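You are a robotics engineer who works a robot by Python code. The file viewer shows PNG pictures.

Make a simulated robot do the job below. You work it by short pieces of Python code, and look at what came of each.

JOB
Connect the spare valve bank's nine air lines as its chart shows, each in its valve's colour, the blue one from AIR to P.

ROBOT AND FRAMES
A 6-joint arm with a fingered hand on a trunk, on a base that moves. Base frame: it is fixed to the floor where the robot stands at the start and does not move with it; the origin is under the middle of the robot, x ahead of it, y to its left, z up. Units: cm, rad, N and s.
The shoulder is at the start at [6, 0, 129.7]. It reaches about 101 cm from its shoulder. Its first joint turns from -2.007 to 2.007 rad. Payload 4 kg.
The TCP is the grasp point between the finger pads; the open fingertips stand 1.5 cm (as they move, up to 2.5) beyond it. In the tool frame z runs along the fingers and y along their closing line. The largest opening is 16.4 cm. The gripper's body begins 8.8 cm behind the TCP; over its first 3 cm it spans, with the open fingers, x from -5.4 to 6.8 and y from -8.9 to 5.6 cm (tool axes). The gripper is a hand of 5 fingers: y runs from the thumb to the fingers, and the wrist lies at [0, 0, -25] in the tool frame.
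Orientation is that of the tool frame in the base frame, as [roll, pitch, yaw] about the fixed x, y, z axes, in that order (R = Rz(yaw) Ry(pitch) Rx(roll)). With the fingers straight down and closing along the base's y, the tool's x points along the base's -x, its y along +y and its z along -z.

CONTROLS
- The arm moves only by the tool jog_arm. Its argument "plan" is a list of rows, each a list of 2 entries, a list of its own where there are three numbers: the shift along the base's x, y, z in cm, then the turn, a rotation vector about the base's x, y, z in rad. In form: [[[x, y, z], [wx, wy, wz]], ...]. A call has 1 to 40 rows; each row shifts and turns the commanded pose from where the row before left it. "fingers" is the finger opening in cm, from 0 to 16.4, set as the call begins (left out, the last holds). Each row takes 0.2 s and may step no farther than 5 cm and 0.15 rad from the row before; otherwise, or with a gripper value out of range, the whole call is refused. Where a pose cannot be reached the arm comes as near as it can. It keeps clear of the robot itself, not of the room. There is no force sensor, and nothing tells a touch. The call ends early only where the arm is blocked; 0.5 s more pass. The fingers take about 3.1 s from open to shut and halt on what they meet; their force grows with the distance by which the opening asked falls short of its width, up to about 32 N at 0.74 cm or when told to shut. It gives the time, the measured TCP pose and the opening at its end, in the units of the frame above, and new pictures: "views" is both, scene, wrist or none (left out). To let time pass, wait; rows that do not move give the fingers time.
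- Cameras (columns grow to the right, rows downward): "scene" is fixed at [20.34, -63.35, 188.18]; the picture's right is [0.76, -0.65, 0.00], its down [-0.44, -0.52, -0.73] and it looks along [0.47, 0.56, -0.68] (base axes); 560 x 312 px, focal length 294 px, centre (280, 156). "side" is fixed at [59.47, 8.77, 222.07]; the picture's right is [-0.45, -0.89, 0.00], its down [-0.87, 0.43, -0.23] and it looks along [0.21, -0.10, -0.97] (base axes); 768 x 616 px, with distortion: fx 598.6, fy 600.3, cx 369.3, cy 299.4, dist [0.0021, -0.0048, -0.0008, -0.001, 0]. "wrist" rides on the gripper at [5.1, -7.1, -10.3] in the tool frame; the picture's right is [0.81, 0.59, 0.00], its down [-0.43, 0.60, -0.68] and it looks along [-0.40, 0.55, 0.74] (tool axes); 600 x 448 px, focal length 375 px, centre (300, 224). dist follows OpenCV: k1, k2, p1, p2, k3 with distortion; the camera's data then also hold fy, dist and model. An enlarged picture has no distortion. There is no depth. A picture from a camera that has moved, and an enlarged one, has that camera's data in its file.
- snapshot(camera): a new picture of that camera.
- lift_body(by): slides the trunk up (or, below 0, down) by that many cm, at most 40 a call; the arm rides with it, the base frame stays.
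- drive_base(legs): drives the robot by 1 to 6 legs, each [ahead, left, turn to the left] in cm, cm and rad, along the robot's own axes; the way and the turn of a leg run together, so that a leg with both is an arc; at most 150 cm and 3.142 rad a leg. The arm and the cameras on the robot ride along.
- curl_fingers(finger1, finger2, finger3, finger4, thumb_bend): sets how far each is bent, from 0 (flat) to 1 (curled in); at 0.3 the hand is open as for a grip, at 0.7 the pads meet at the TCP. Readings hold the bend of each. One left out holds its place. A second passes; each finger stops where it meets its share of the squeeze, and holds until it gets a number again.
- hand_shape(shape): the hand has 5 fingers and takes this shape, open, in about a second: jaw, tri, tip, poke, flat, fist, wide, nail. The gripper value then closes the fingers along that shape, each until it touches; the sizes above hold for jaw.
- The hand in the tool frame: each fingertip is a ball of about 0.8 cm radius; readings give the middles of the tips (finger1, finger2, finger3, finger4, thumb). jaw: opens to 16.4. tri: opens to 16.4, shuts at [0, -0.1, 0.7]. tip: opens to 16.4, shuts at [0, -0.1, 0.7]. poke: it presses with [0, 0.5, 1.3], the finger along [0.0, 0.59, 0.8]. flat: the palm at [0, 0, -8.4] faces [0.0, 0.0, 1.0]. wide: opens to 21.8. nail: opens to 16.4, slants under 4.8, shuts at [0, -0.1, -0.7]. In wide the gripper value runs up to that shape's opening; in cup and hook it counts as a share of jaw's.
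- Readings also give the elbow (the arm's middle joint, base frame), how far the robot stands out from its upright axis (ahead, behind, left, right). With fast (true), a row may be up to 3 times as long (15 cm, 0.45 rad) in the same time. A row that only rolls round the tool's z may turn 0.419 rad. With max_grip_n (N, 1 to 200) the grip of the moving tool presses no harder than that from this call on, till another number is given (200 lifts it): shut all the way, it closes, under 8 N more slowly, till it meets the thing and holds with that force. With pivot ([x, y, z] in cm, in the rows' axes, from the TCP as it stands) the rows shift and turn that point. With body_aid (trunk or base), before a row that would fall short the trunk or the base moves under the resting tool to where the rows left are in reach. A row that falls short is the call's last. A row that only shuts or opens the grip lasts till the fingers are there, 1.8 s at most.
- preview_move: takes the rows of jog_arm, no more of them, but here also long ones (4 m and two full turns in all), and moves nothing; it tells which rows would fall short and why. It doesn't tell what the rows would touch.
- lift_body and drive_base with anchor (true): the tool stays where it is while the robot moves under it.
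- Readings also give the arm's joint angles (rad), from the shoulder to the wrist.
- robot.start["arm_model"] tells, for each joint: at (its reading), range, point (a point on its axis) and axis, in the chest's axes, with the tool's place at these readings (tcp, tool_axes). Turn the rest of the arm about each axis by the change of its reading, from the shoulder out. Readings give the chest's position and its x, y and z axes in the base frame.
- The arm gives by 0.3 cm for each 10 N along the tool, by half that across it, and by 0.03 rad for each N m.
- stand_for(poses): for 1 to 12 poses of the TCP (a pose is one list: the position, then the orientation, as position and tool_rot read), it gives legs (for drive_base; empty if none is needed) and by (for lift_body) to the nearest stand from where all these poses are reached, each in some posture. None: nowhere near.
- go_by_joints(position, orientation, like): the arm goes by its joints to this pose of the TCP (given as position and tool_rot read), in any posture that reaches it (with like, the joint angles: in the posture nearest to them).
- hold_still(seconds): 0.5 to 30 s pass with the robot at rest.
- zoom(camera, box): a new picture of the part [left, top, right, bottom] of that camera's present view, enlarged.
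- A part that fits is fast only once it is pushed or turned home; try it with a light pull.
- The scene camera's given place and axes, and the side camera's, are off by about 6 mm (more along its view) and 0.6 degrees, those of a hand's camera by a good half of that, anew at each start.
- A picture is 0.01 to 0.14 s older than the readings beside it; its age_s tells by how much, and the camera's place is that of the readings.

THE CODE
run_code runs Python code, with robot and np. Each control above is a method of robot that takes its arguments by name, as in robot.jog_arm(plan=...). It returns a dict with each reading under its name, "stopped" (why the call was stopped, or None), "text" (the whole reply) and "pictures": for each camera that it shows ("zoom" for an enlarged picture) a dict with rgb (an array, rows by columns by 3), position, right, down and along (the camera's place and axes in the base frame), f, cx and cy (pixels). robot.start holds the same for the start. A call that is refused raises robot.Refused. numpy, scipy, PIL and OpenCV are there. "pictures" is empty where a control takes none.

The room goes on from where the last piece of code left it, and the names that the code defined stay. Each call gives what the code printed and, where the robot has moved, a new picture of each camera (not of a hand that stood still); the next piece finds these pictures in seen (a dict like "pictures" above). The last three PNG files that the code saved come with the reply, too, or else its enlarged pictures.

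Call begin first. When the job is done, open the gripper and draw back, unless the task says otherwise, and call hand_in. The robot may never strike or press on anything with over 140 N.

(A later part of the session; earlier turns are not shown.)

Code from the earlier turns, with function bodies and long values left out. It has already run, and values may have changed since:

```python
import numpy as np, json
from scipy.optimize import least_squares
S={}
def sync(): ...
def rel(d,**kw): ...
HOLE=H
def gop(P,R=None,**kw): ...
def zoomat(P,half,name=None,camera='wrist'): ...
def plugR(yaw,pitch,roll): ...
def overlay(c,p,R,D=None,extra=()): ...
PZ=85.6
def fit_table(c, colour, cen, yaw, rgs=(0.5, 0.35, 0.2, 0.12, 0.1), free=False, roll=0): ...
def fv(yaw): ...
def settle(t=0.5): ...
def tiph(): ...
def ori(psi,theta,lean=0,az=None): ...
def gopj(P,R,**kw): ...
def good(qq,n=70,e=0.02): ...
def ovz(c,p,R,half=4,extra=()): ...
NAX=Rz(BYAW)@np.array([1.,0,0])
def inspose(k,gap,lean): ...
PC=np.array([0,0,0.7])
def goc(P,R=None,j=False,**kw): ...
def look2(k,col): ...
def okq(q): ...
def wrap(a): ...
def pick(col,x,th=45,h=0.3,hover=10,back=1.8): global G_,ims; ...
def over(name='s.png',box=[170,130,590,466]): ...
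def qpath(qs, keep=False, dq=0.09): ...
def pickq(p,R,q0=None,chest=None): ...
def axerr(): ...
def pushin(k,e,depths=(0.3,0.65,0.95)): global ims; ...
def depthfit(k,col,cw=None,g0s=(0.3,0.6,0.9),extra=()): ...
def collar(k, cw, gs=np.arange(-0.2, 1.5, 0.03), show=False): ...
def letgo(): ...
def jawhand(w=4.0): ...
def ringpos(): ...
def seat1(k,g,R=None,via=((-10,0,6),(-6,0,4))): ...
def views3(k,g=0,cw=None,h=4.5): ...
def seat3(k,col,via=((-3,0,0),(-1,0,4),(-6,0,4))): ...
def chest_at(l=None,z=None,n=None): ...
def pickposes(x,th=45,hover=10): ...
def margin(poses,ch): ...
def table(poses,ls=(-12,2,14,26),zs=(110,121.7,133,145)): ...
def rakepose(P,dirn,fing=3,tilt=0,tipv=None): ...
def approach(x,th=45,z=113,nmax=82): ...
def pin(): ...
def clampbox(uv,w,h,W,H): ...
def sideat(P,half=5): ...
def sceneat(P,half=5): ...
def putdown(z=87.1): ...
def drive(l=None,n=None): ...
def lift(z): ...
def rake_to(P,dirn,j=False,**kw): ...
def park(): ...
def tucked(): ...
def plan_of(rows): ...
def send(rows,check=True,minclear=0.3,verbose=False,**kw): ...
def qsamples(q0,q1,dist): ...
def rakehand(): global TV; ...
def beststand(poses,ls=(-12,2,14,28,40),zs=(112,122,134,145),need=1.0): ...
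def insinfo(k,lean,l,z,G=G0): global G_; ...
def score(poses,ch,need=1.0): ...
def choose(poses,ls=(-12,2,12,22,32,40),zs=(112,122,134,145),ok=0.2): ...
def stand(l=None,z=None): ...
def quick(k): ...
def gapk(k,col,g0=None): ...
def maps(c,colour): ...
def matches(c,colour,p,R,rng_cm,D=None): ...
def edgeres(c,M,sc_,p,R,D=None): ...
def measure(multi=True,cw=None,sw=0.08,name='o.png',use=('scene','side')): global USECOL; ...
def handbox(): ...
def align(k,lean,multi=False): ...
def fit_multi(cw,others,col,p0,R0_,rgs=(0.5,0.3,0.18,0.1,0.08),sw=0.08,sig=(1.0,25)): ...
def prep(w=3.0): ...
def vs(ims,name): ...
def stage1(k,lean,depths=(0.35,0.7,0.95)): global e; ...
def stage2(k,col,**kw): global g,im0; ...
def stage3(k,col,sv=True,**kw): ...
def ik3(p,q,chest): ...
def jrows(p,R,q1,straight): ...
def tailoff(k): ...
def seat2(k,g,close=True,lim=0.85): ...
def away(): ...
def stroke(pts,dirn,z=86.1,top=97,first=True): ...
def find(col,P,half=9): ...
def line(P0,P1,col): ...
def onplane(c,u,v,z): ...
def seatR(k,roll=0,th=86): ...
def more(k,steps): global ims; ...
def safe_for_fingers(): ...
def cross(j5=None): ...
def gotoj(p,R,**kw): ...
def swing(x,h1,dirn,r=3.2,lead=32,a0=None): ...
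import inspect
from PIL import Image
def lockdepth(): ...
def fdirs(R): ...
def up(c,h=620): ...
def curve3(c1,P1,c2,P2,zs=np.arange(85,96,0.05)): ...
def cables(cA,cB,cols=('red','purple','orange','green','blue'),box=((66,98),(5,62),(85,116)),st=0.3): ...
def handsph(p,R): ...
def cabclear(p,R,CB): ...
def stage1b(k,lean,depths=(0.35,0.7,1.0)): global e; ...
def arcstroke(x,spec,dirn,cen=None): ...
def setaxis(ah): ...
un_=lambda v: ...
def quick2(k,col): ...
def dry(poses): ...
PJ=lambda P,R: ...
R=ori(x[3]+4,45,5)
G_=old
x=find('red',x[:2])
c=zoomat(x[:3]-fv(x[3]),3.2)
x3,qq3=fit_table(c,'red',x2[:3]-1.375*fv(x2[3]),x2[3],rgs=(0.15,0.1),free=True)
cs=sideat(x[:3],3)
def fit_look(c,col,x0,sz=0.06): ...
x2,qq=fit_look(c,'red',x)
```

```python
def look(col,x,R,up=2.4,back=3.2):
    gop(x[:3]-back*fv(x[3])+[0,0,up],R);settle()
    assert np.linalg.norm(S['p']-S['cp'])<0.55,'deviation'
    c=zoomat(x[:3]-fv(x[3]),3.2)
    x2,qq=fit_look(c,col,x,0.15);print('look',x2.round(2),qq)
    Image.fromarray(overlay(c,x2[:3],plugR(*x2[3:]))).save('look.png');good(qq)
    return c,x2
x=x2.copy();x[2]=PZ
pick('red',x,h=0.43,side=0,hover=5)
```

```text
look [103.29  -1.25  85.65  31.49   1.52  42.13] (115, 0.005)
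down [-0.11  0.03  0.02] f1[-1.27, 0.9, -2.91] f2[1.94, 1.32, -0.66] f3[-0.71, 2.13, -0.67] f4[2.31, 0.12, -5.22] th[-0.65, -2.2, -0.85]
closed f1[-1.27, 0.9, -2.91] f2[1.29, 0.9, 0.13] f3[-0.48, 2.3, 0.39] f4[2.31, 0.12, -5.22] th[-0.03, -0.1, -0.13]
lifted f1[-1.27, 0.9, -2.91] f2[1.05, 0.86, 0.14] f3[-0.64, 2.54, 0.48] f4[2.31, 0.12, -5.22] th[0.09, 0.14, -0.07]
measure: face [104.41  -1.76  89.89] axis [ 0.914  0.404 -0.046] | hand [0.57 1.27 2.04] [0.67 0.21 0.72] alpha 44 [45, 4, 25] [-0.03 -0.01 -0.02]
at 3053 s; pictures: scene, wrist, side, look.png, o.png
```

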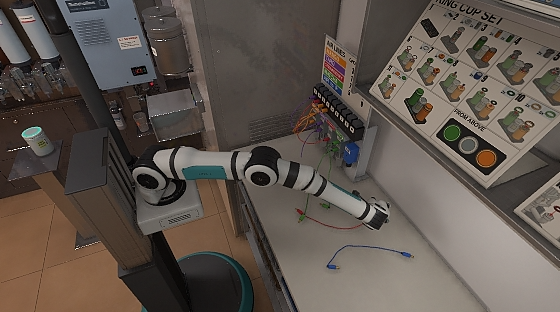

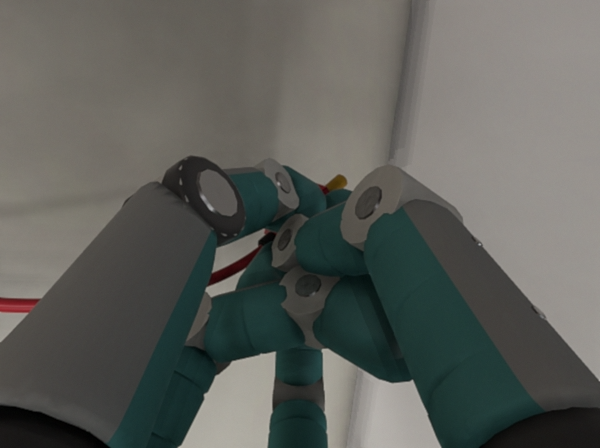

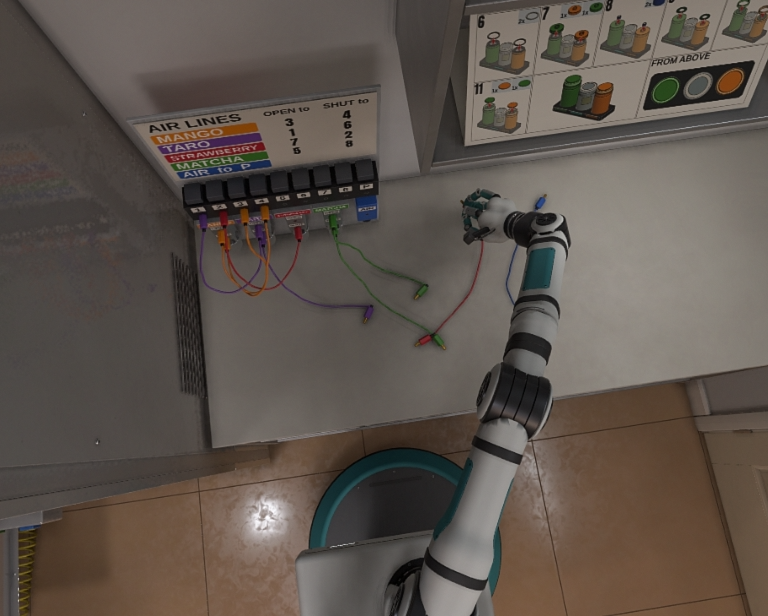

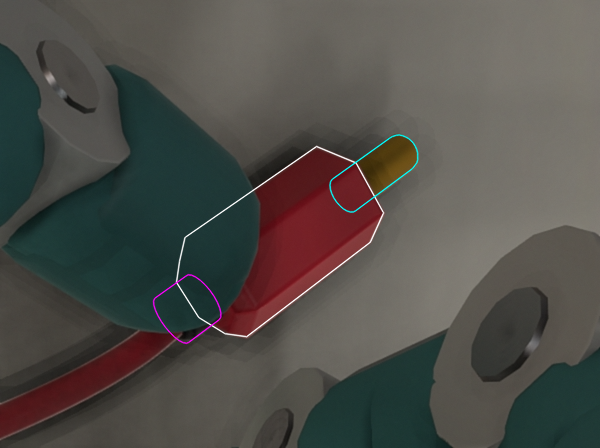

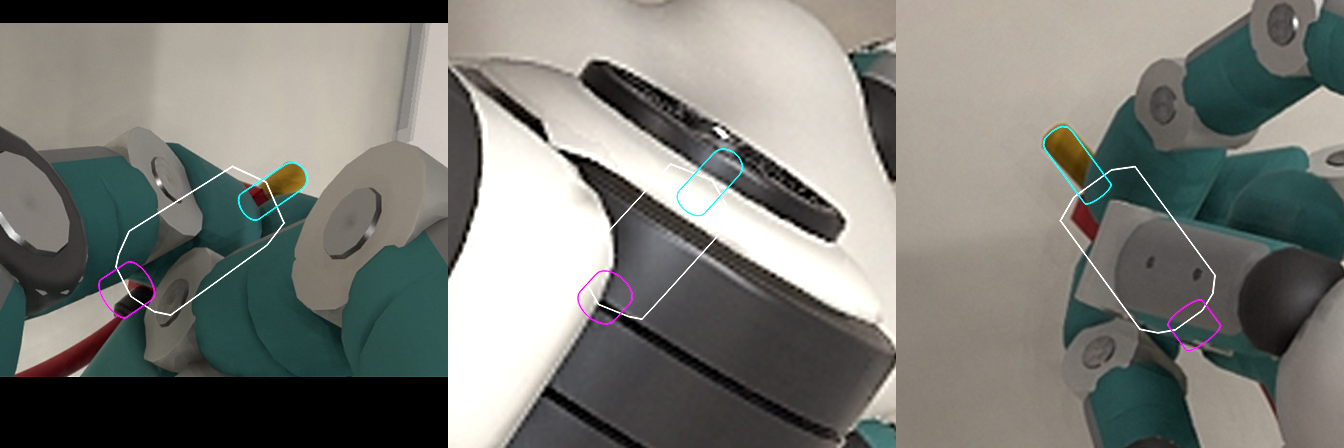

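```python
for P,o in (([97,-8,95],(25,45,10)),([91,-18,97],(10,45,10)),([88,-27,98],(0,45,10))):
    gopj(P,ori(*o));print(S['q'])
settle();measure();over()
```

```text
[ 0.623  1.143  0.     1.049  1.016  0.927 -0.368]
[ 0.766  1.035  0.     1.206  1.08   0.824 -0.358]
[ 0.871  1.061  0.     1.124  1.051  0.798 -0.251]
measure: face [ 90.08 -28.11  97.36] axis [ 0.96  -0.258 -0.106] | hand [0.74 1.07 1.66] [0.63 0.27 0.72] alpha 44 [41, 0, 51] [-0.08 -0.09  0.02]
at 3058 s; pictures: scene, wrist, side, o.png, s.png
```

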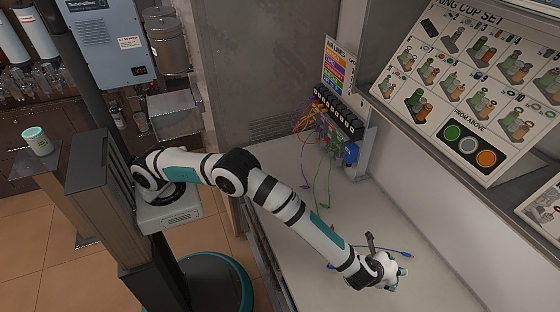

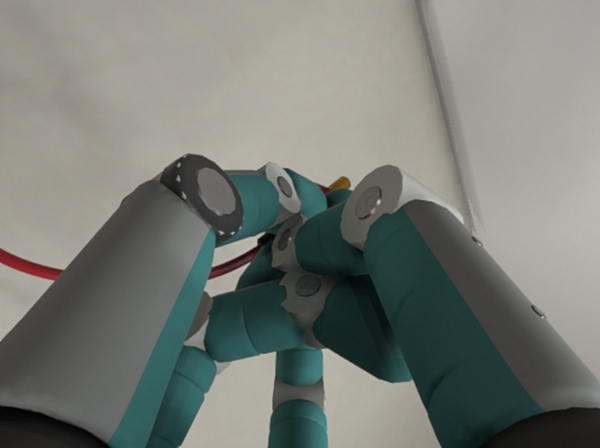

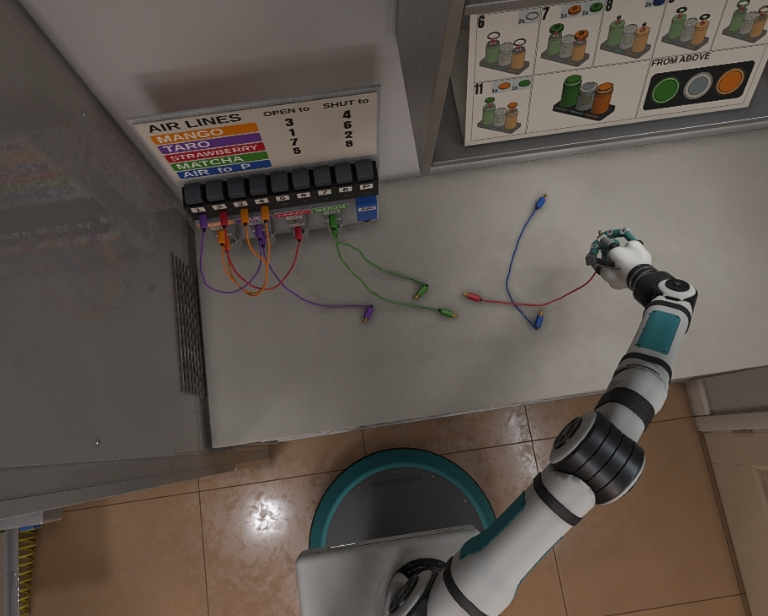

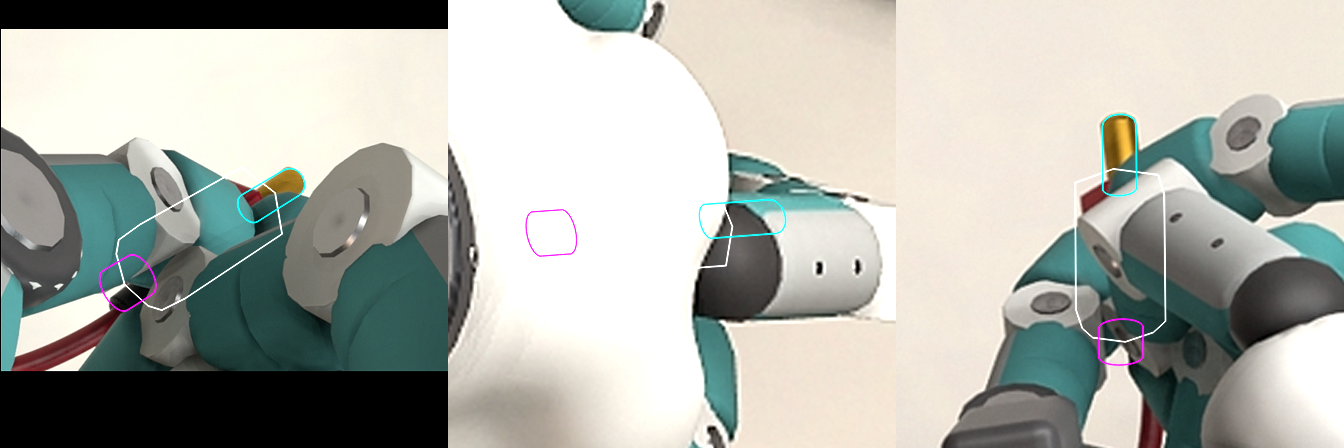

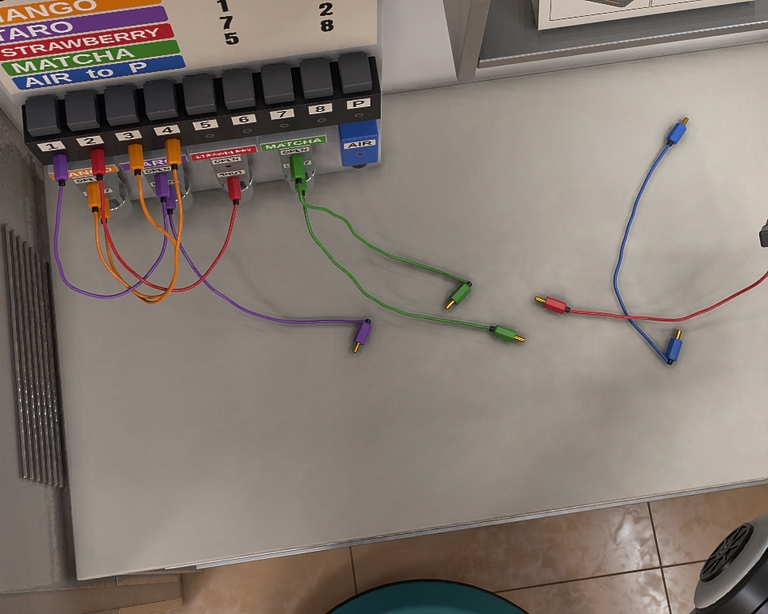

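```python
CARRY=[([82,-12,114],(10,45,10)),([78,-3,127],(15,45,10)),([75,22,127],(25,45,10)),([76,42,127],(40,45,10)),([76,42,122],(40,45,10)),([81,39,114],(25,45,15))]
for P,o in CARRY:
    gopj(P,ori(*o));print(S['q'])
settle();measure();print(tiph());over()
```

```text
[ 0.798  0.492  0.     1.679  1.021  0.874 -0.297]
[ 0.737  0.145  0.     1.815  0.897  1.014 -0.098]
[ 0.284 -0.19   0.     2.18   0.897  0.798  0.075]
[-0.171 -0.094  0.     2.089  0.852  0.654  0.241]
[-0.171 -0.04   0.     2.166  1.004  0.576  0.058]
[-0.133  0.161  0.     2.173  1.412  0.401 -0.18 ]
measure: face [ 83.92  38.89 112.8 ] axis [0.981 0.188 0.045] | hand [0.85 1.69 2.06] [0.76 0.23 0.61] alpha 52 [20, 50, 34] [-0.16  0.01 -0.06]
f1[-1.27, 0.9, -2.91] f2[1.17, 0.87, 0.09] f3[-0.64, 2.54, 0.48] f4[2.31, 0.12, -5.22] th[0.09, 0.14, -0.07]
at 3072 s; pictures: scene, wrist, side, o.png, s.png
```

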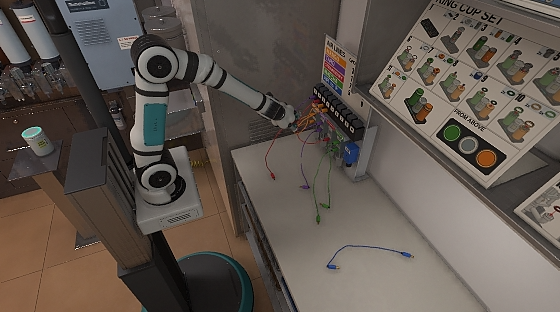

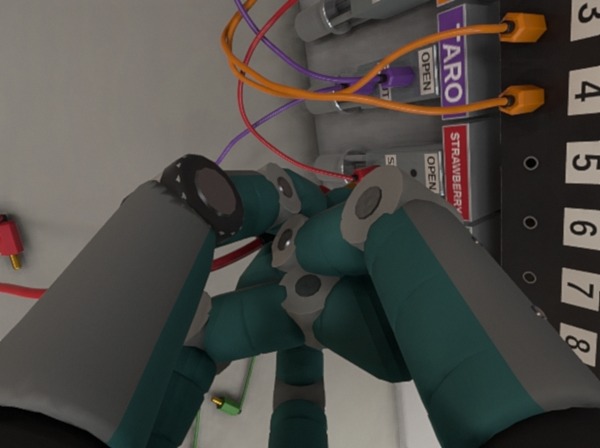

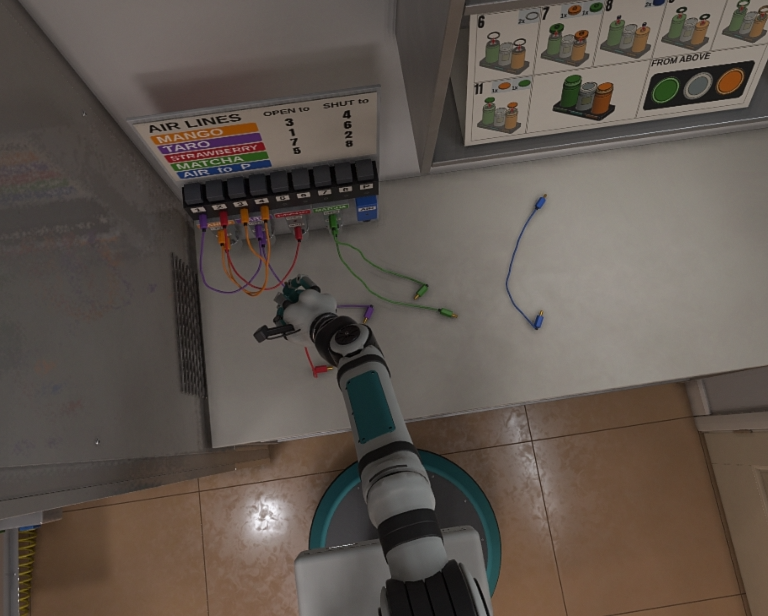

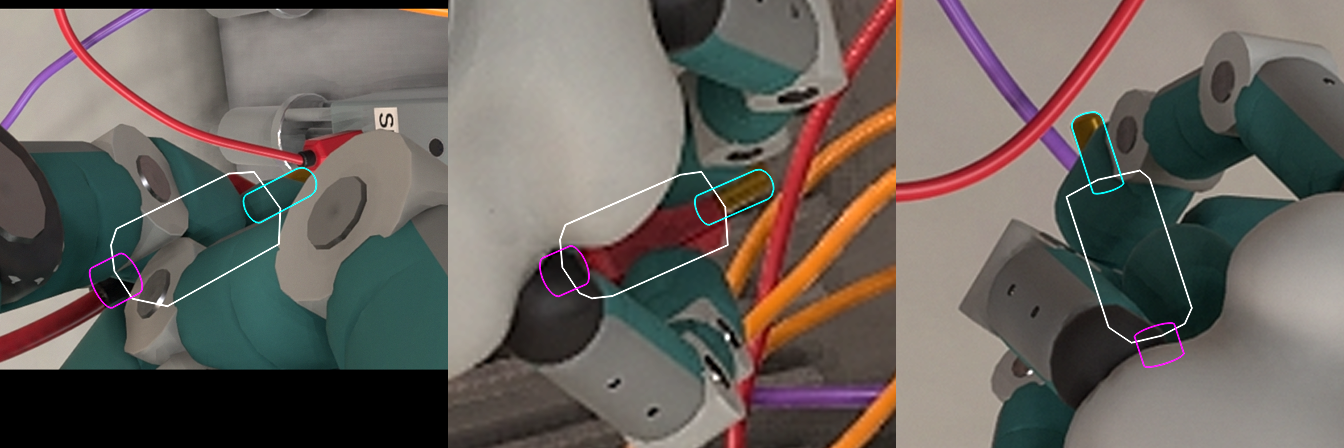

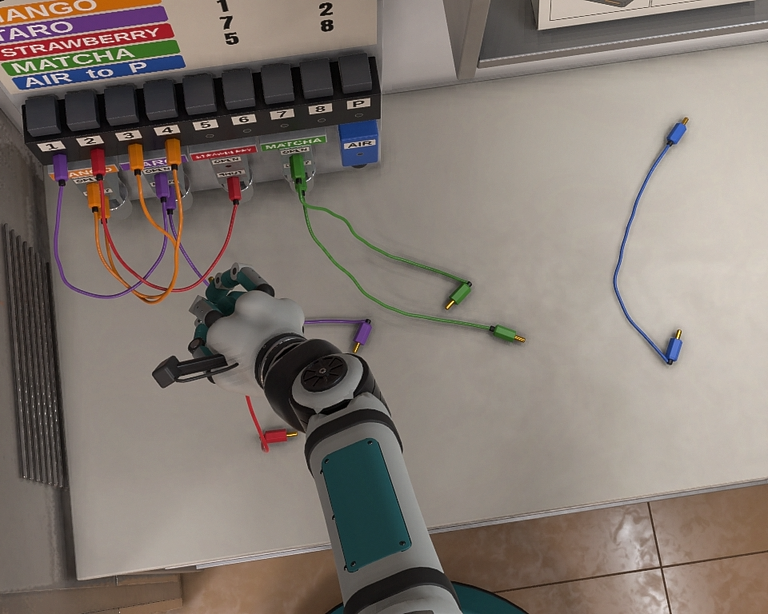

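```python
print([np.array(insinfo('SO',ln,21.7,122,G_)).tolist() for ln in (15,20,25,30)])
p_,R_=inspose('SO',10,25);dry([(p_+[0,-4,4],R_),inspose('SO',5,25),inspose('SO',0,25)])
gotoj(p_+[0,-4,4],R_);p_,R_=inspose('SO',5,25);gotoj(p_+[0,-2,0.5],R_);settle();measure();print(S['q'],tiph());over()
```

```text
[[0.07, 0.6, 3.6, 0.23, 7.3], [0.16, 0.59, 3.6, 0.23, 7.3], [0.25, 0.58, 3.6, 0.23, 7.3], [0.34, 0.57, 3.6, 0.23, 7.3]]
[ 87.  34. 109.] [-0.07  0.34  0.    2.06  1.5   0.3  -0.21]
[ 92.  38. 105.] [-0.14  0.53  0.    1.88  1.61  0.25 -0.26]
[ 97.  38. 105.] [-0.13  0.64  0.    1.7   1.31  0.27  0.04]
measure: face [ 94.3   34.71 104.21] axis [0.995 0.04  0.091] | hand [0.79 1.6  1.97] [0.81 0.18 0.56] alpha 56 [33, 71, 16] [-0.02 -0.04  0.03]
[-0.098  0.51   0.     1.899  1.571  0.278 -0.257] f1[-1.27, 0.9, -2.91] f2[1.17, 0.87, 0.09] f3[-0.64, 2.54, 0.48] f4[2.31, 0.12, -5.22] th[0.09, 0.14, -0.07]
at 3075 s; pictures: scene, wrist, side, o.png, s.png
```

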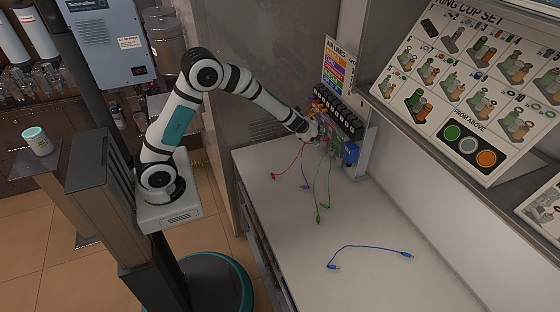

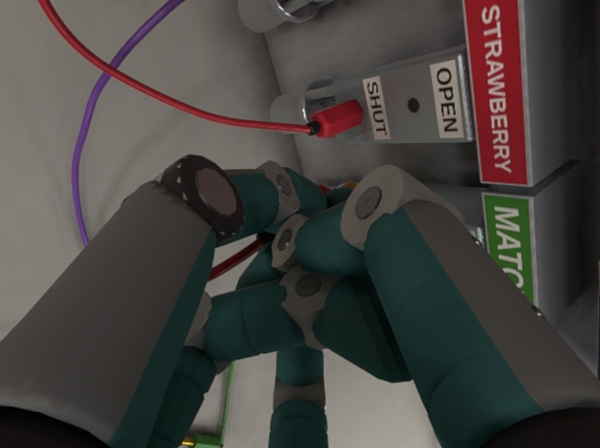

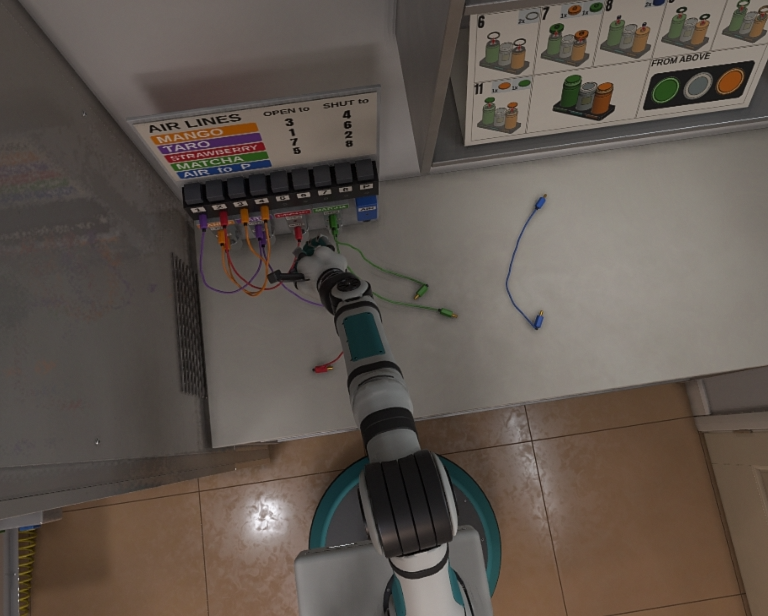

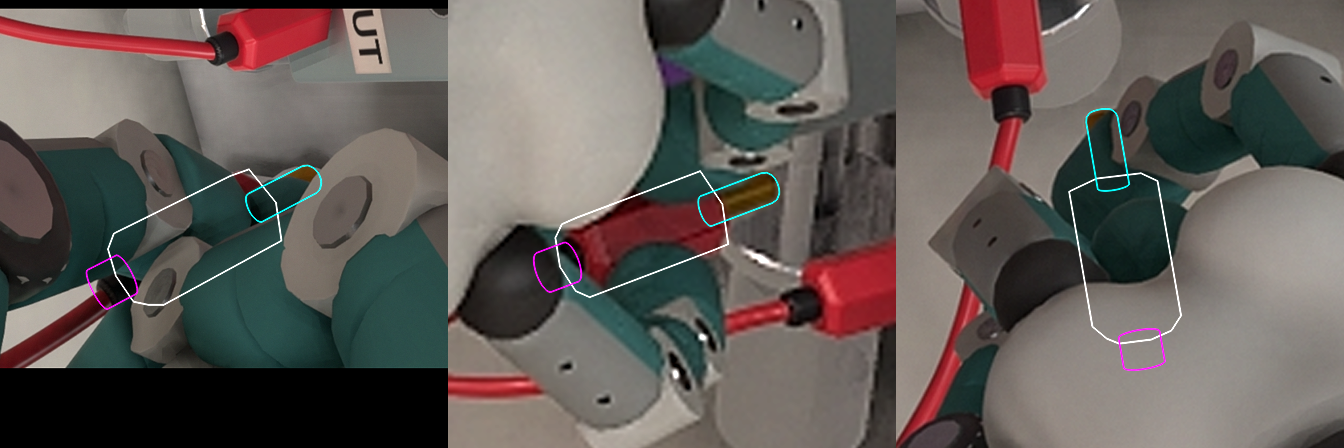

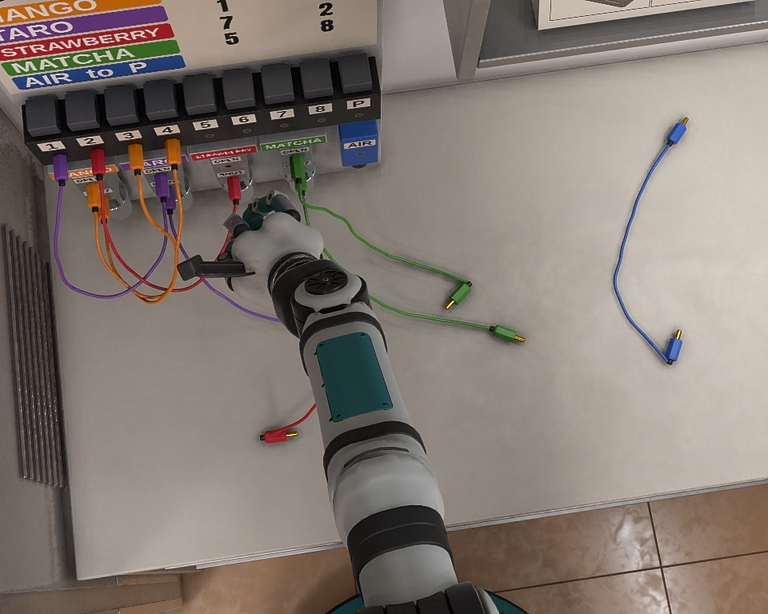

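```python
print(HOLE['SO'],HOLE['5'])
setaxis([0.79,0.19,0.58]);lockdepth()
e=align('SO',25);print(tiph())
```

```text
[100.775  36.731 103.556] [100.764  37.53  112.857]
dep 14.326743417552425
holes ['SO'] [ 0.02 -0.03  0.03] 0.1
measure: face [ 95.46  36.72 103.67] axis [1.    0.004 0.021] | hand [0.81 1.57 1.94] [0.8  0.19 0.57] alpha 55 [30, 57, 0] [-0.02  0.01  0.01]
  tip-hole [-3.91 -0.01  0.15]
no holes
measure: face [ 97.74  36.66 103.47] axis [1.    0.002 0.02 ] | hand [0.81 1.57 1.91] [0.81 0.18 0.56] alpha 56 [24, 51, 0] [ 0.03 -0.05 -0.04]
  tip-hole [-1.64 -0.06 -0.05]
no holes
measure: face [ 98.9   36.82 103.62] axis [1.    0.006 0.018] | hand [0.81 1.56 1.89] [0.82 0.18 0.55] alpha 57 [30, 45, 0] [ 0.01 -0.05 -0.05]
  tip-hole [-0.48  0.09  0.09]
axis err [-0.   1.1 -0.2] [-0.122  0.637  0.     1.669  1.063  0.321  0.349]
f1[-1.27, 0.9, -2.91] f2[1.17, 0.87, 0.09] f3[-0.64, 2.54, 0.48] f4[2.31, 0.12, -5.22] th[0.09, 0.14, -0.07]
at 3081 s; pictures: scene, wrist, side, o.png
```

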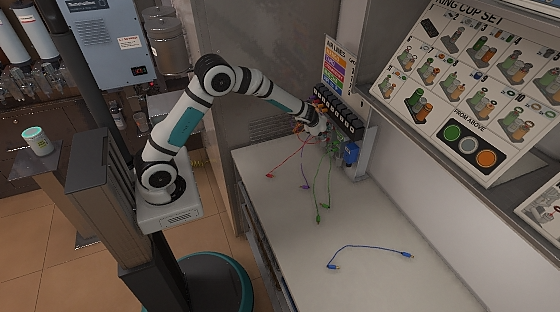

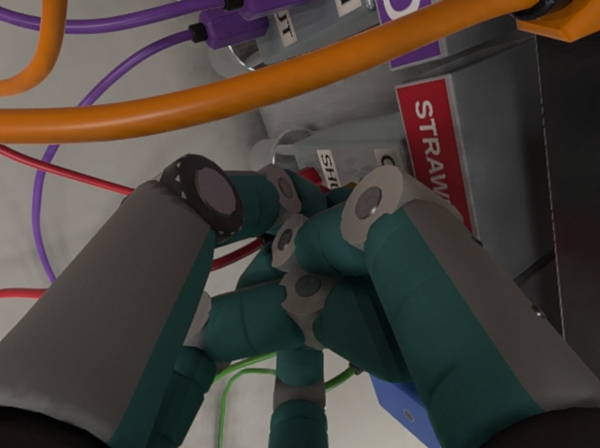

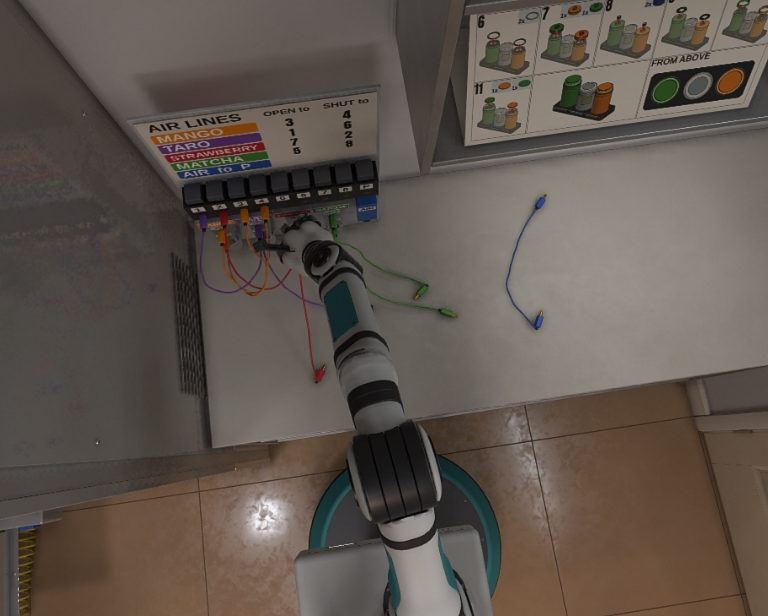

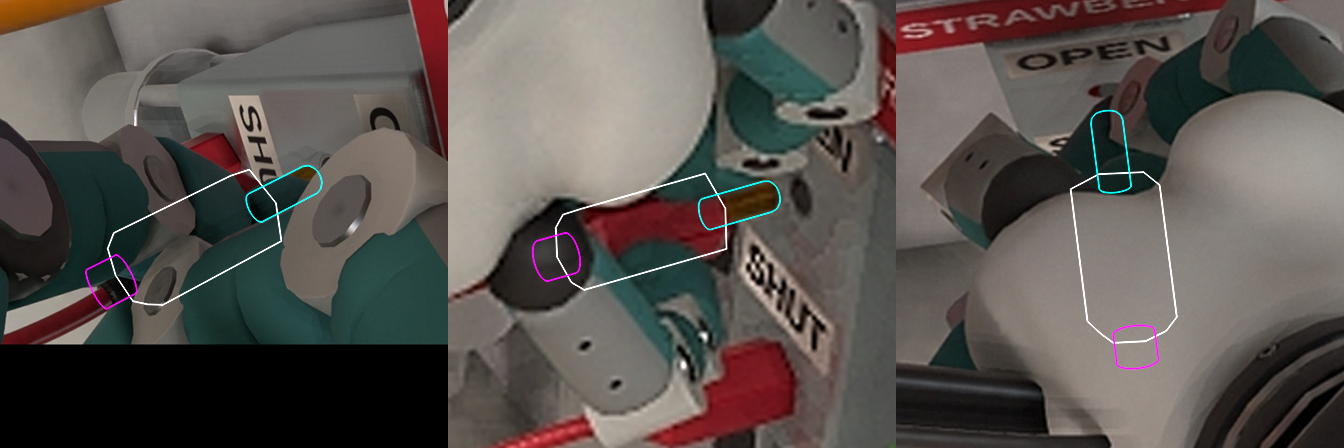

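```python
rows=[]
rel([0,-e[1],-e[2]]);d=e[0]
for t in (0.2,0.5,0.8,1.0):
    rel(NAX*(t-d),step=0.2);settle();d=t;rows.append(quick2('SO','red'))
    if (S['p']-S['cp'])[0]<-0.55: break
while len(rows)<4: rows.append(rows[-1]*0)
vs([np.hstack(rows[:2]),np.hstack(rows[2:])],'o.png')
```

```text
dev [ 0.01 -0.03  0.11] f2[1.17, 0.87, 0.09] f3[-0.64, 2.54, 0.48] f4[ 2] th[0.09, 0.14, -0.07]
dev [0.01 0.   0.09] f2[1.17, 0.87, 0.09] f3[-0.64, 2.54, 0.48] f4[ 2] th[0.09, 0.14, -0.07]
dev [-0.09 -0.01  0.1 ] f2[1.17, 0.87, 0.09] f3[-0.64, 2.54, 0.48] f4[ 2] th[0.09, 0.14, -0.07]
dev [-0.13  0.    0.07] f2[1.02, 0.83, 0.23] f3[-0.81, 2.6, 0.52] f4[2 2] th[0.09, 0.14, -0.07]
at 3087 s; pictures: scene, wrist, side, o.png
```

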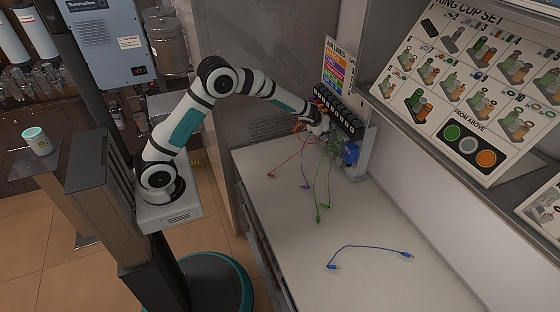

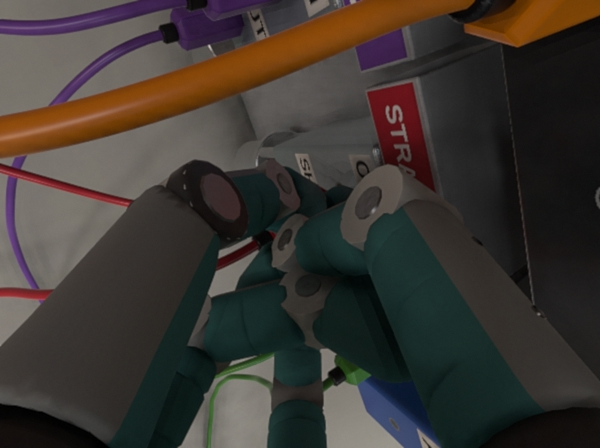

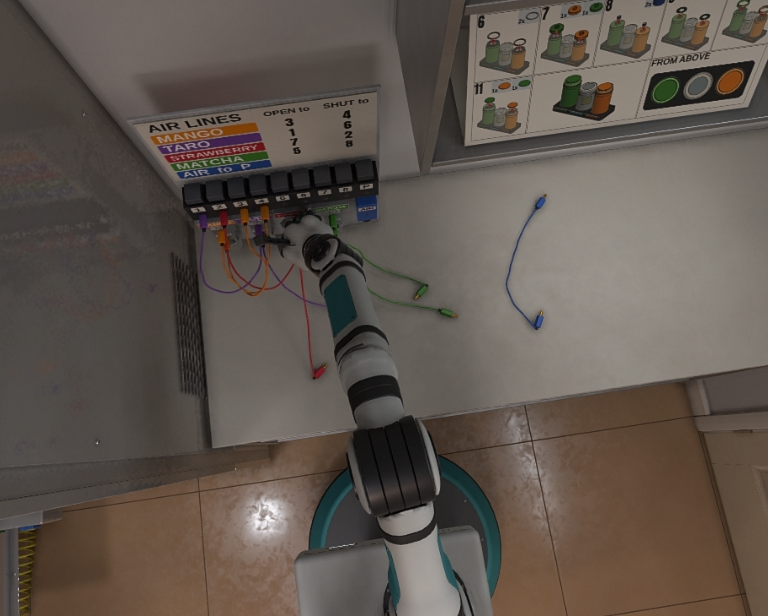

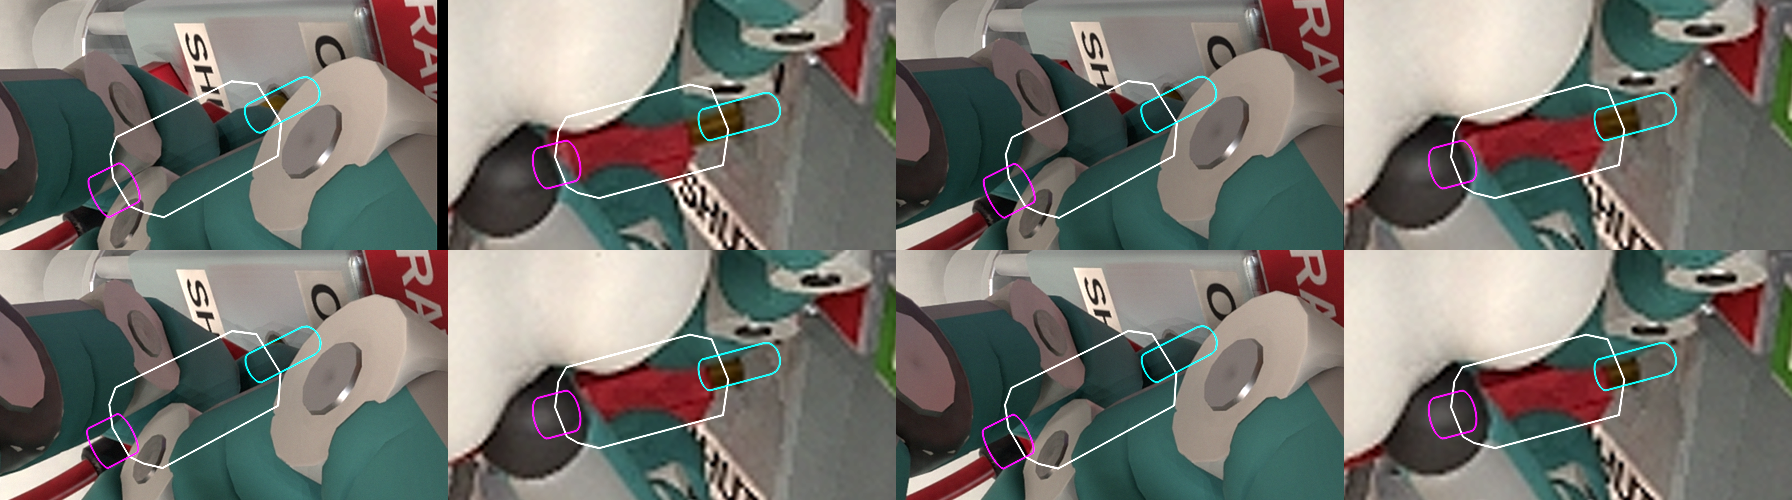

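```python
rows=[]
for s in ([0.05,0.1,0],[0.17,0,0]):
    rel(s,step=0.15);settle();rows.append(quick2('SO','red'))
vs([np.hstack(rows[:2])],'o.png')
```

```text
dev [-0.16  0.01  0.15] f2[1.02, 0.83, 0.23] f3[-0.81, 2.6, 0.52] f4[2 2] th[0.08, 0.31, -0.06]
dev [-0.37  0.02  0.24] f2[1.02, 0.83, 0.23] f3[-0.84, 2.59, 0.54] f4[ 22] th[0.05, 0.3, -0.16]
at 3089 s; pictures: scene, wrist, side, o.png
```

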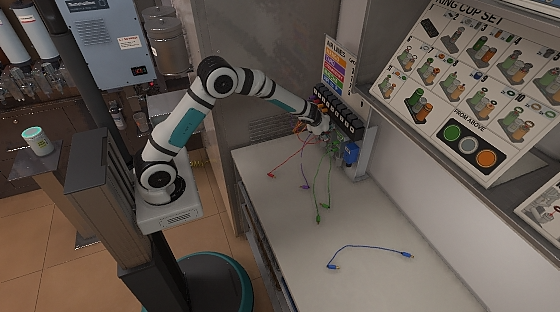

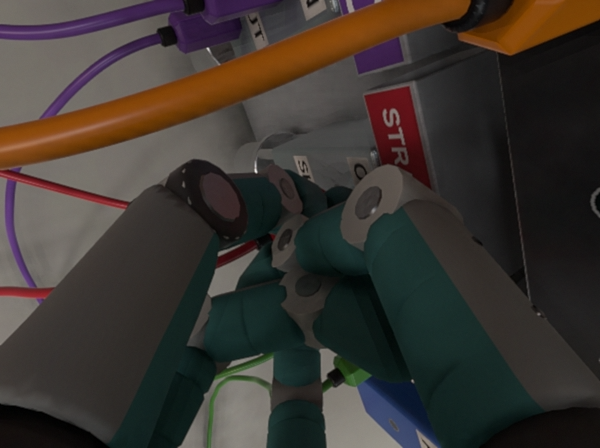

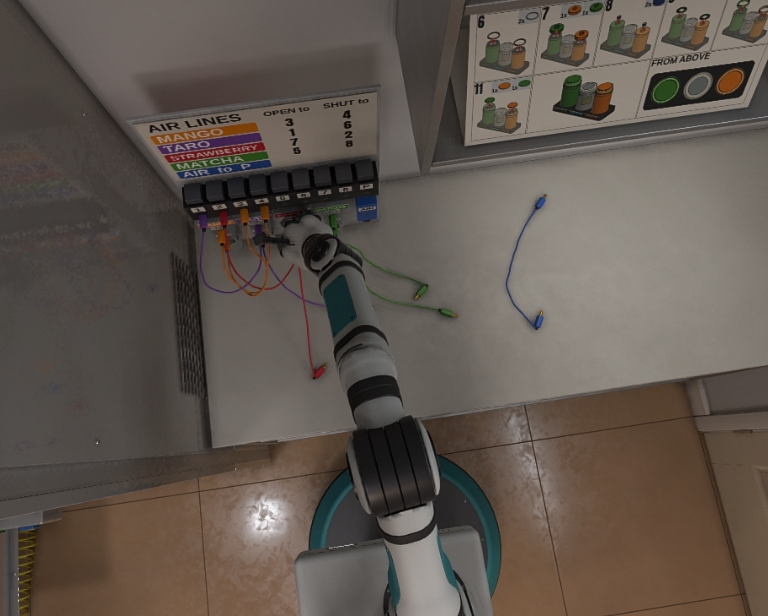

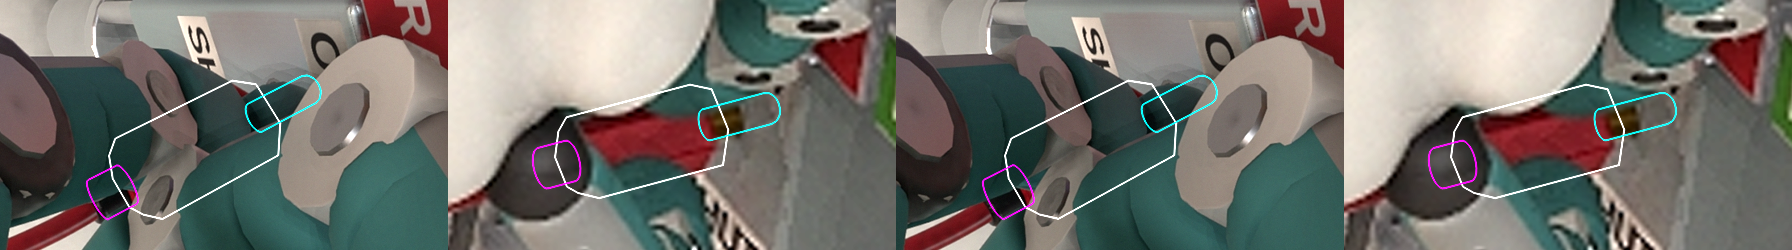

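```python
rel([-0.3,0,-0.05],step=0.15);settle();print((S['p']-S['cp']).round(2))
letgo();safe_for_fingers();settle();sync();g=gapk('SO','red',0.6);im0=S['gapim'].copy();Image.fromarray(im0).save('o.png')
for roll in (0,-12): print(fdirs(ori(0,86,0,az=342+roll)),seatR('SO',roll))
```

```text
[-0.11 -0.01  0.18]
f1[-1.24, 0.93, -2.87] f2[0.95, 0.73, -0.34] f3[-0.93, 2.66, 0.72] f4[2.22, -0.01, -5.27] th[-0.43, -1.54, 0.46] [-0.07  0.03  0.09]
gap SO (np.float64(0.81), 124, array([-2.8,  5.4, 50.4]))
[-126, -54, 18, 90, 162] [(342, np.float64(7.3), [5.2, 7.0], [0.34, -1.12, 1.75]), (54, np.float64(7.3), [8.3, -2.7], [0.34, -1.12, 0.5]), (126, np.float64(7.3), [-0.0, -8.7], [0.34, -1.12, -0.76]), (198, np.float64(7.3), [-8.3, -2.6], [0.34, -1.11, -2.02]), (270, np.float64(7.3), [-5.1, 7.1], [-2.8, 1.11, -0.13])]
[-114, -42, 30, 102, 174] [(330, np.float64(7.3), [3.6, 7.9], [0.34, -1.12, 1.96]), (42, np.float64(7.3), [8.7, -1.0], [0.34, -1.12, 0.71]), (114, np.float64(7.3), [1.8, -8.5], [0.34, -1.12, -0.55]), (186, np.float64(7.3), [-7.6, -4.3], [0.34, -1.11, -1.81]), (258, np.float64(7.3), [-6.5, 5.9], [-2.8, 1.11, 0.08])]
at 3099 s; pictures: scene, wrist, side, o.png
```

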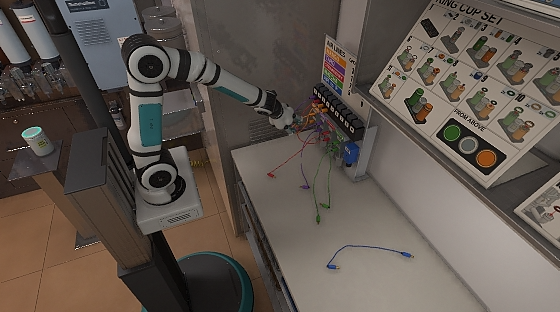

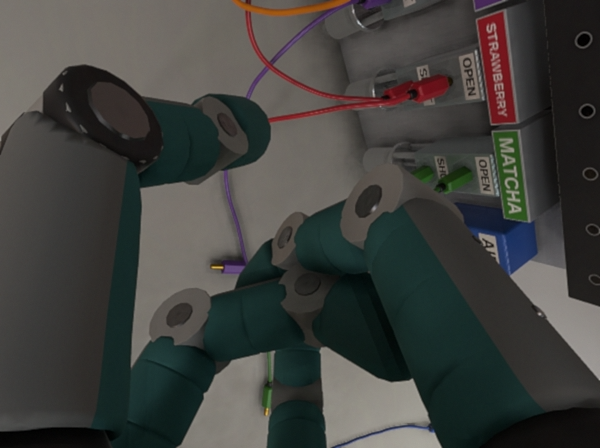

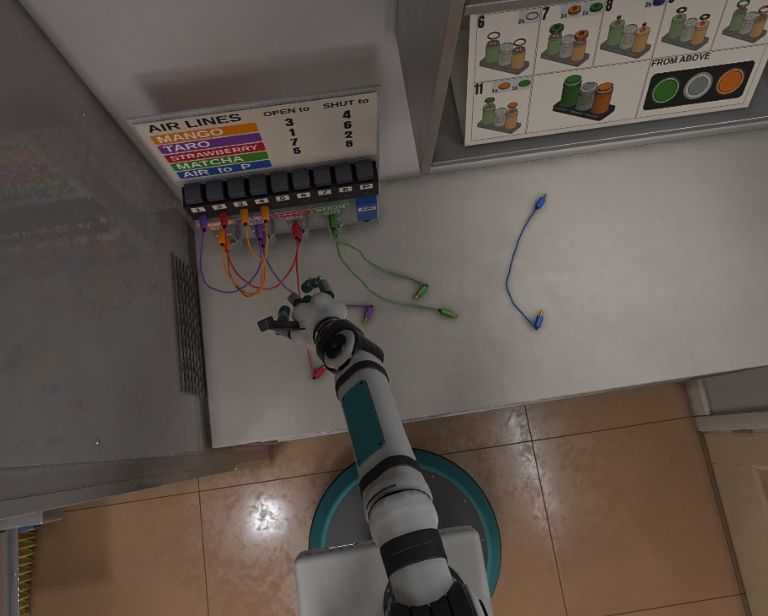

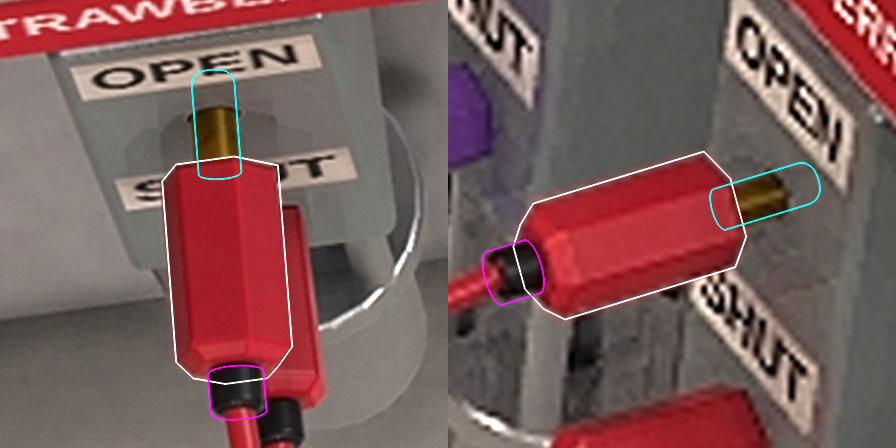

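```python
R198=ori(0,86,0,az=198)
jawhand()
gotoj(np.array([80,34,113.])-R198@PC,R198,spin=True);print(S['q'])
e,cw=seat1('SO',g[0],R=R198,via=((-12,-1.5,6),(-7,0,4)));vs([np.hstack(views3('SO',g[0]))],'o.png')
```

```text
[-0.407  0.386  0.     2.513  0.433 -1.278 -1.986]
no holes
ring [-5.61  0.09  0.04] [-0.332  0.841  0.     1.977  0.363 -1.196 -1.995]
no holes
ring [-2.81 -0.01 -0.07] [-0.17  0.08  0.04] f1[2.6, -0.86, 0.77] f2[1.64, 2.15, 0.73] f3[-1.54, 2.29, 0.55] f4[-2.68, -0.92, 0.7] th[0.01, -2.79, 0.65]
at 3120 s; pictures: scene, wrist, side, o.png
```

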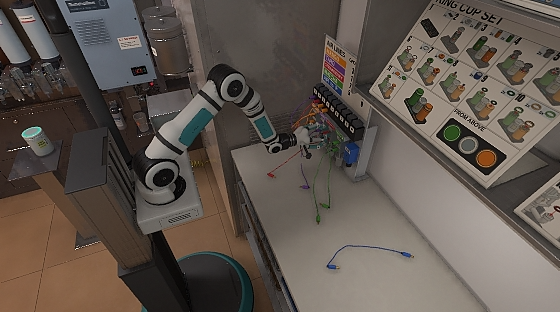

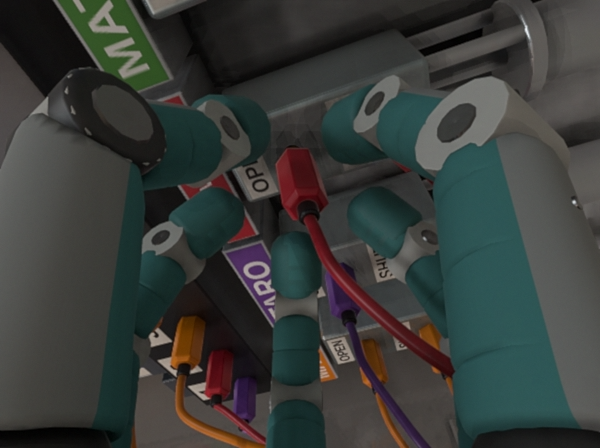

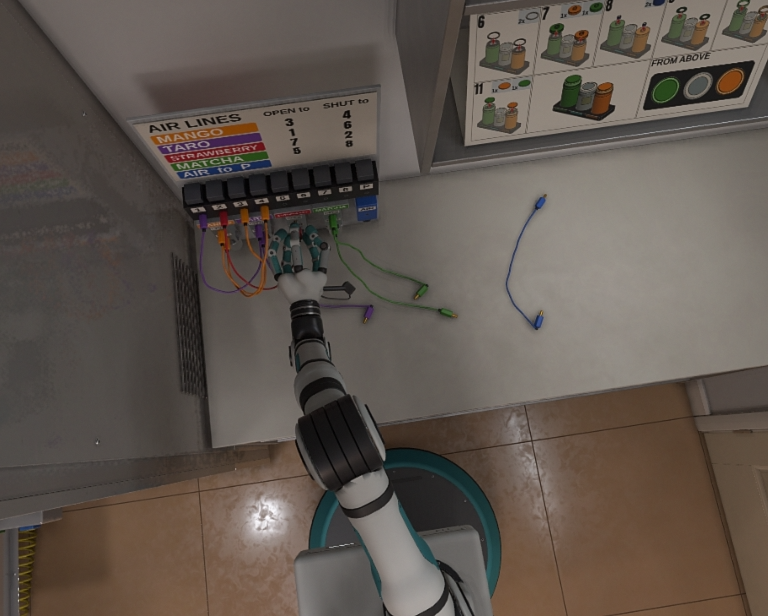

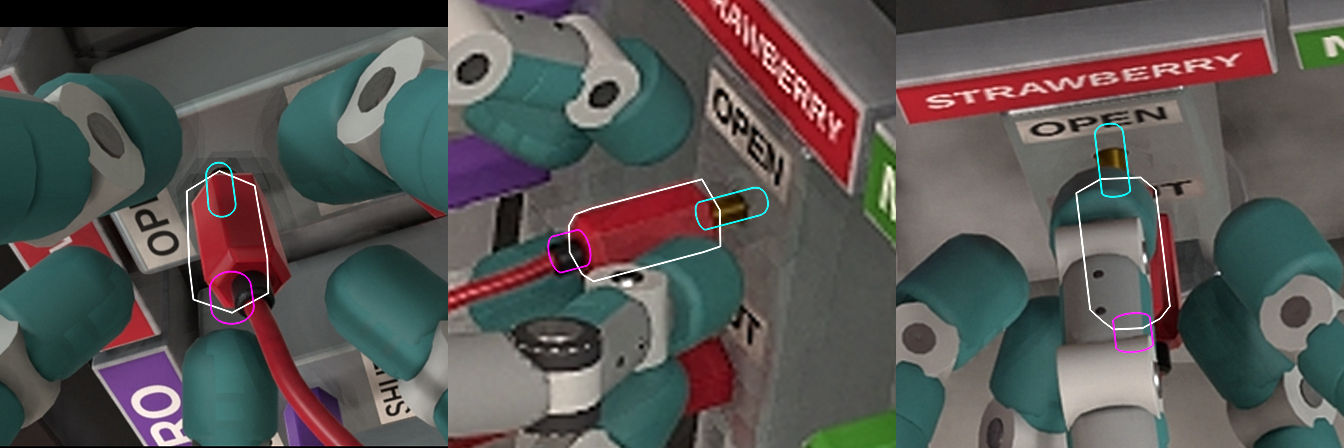

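```python
stage3('SO','red',sv=False,via=((-3,0,0),(-1,-0.5,4),(-8,-1.5,4)))
```

```text
closed [1.31 1.35 1.14 1.07 1.01] tail off [ 0.01 -0.16]
  now [ 0.12 -0.2 ]
push (moved, give) [(0.03, -0.17), (0.24, -0.16), (0.37, -0.23), (0.28, -0.52), (0.6, -0.4), (0.92, -0.28), (0.96, -0.44), (1.0, -0.6), (1.01, -0.79), (1.04, -0.96)]
rest 0.98 pulled 0.78 back 0.79
gap SO (np.float64(-0.05), 131, array([ 1.1, -0.1, 52.6]))
dict_keys(['GS', 'GO', 'MS', 'MO', 'TS', 'TO', '1', 'SS', '2', '3', '4', 'SO'])
at 3146 s; pictures: scene, wrist, side, o.png
```

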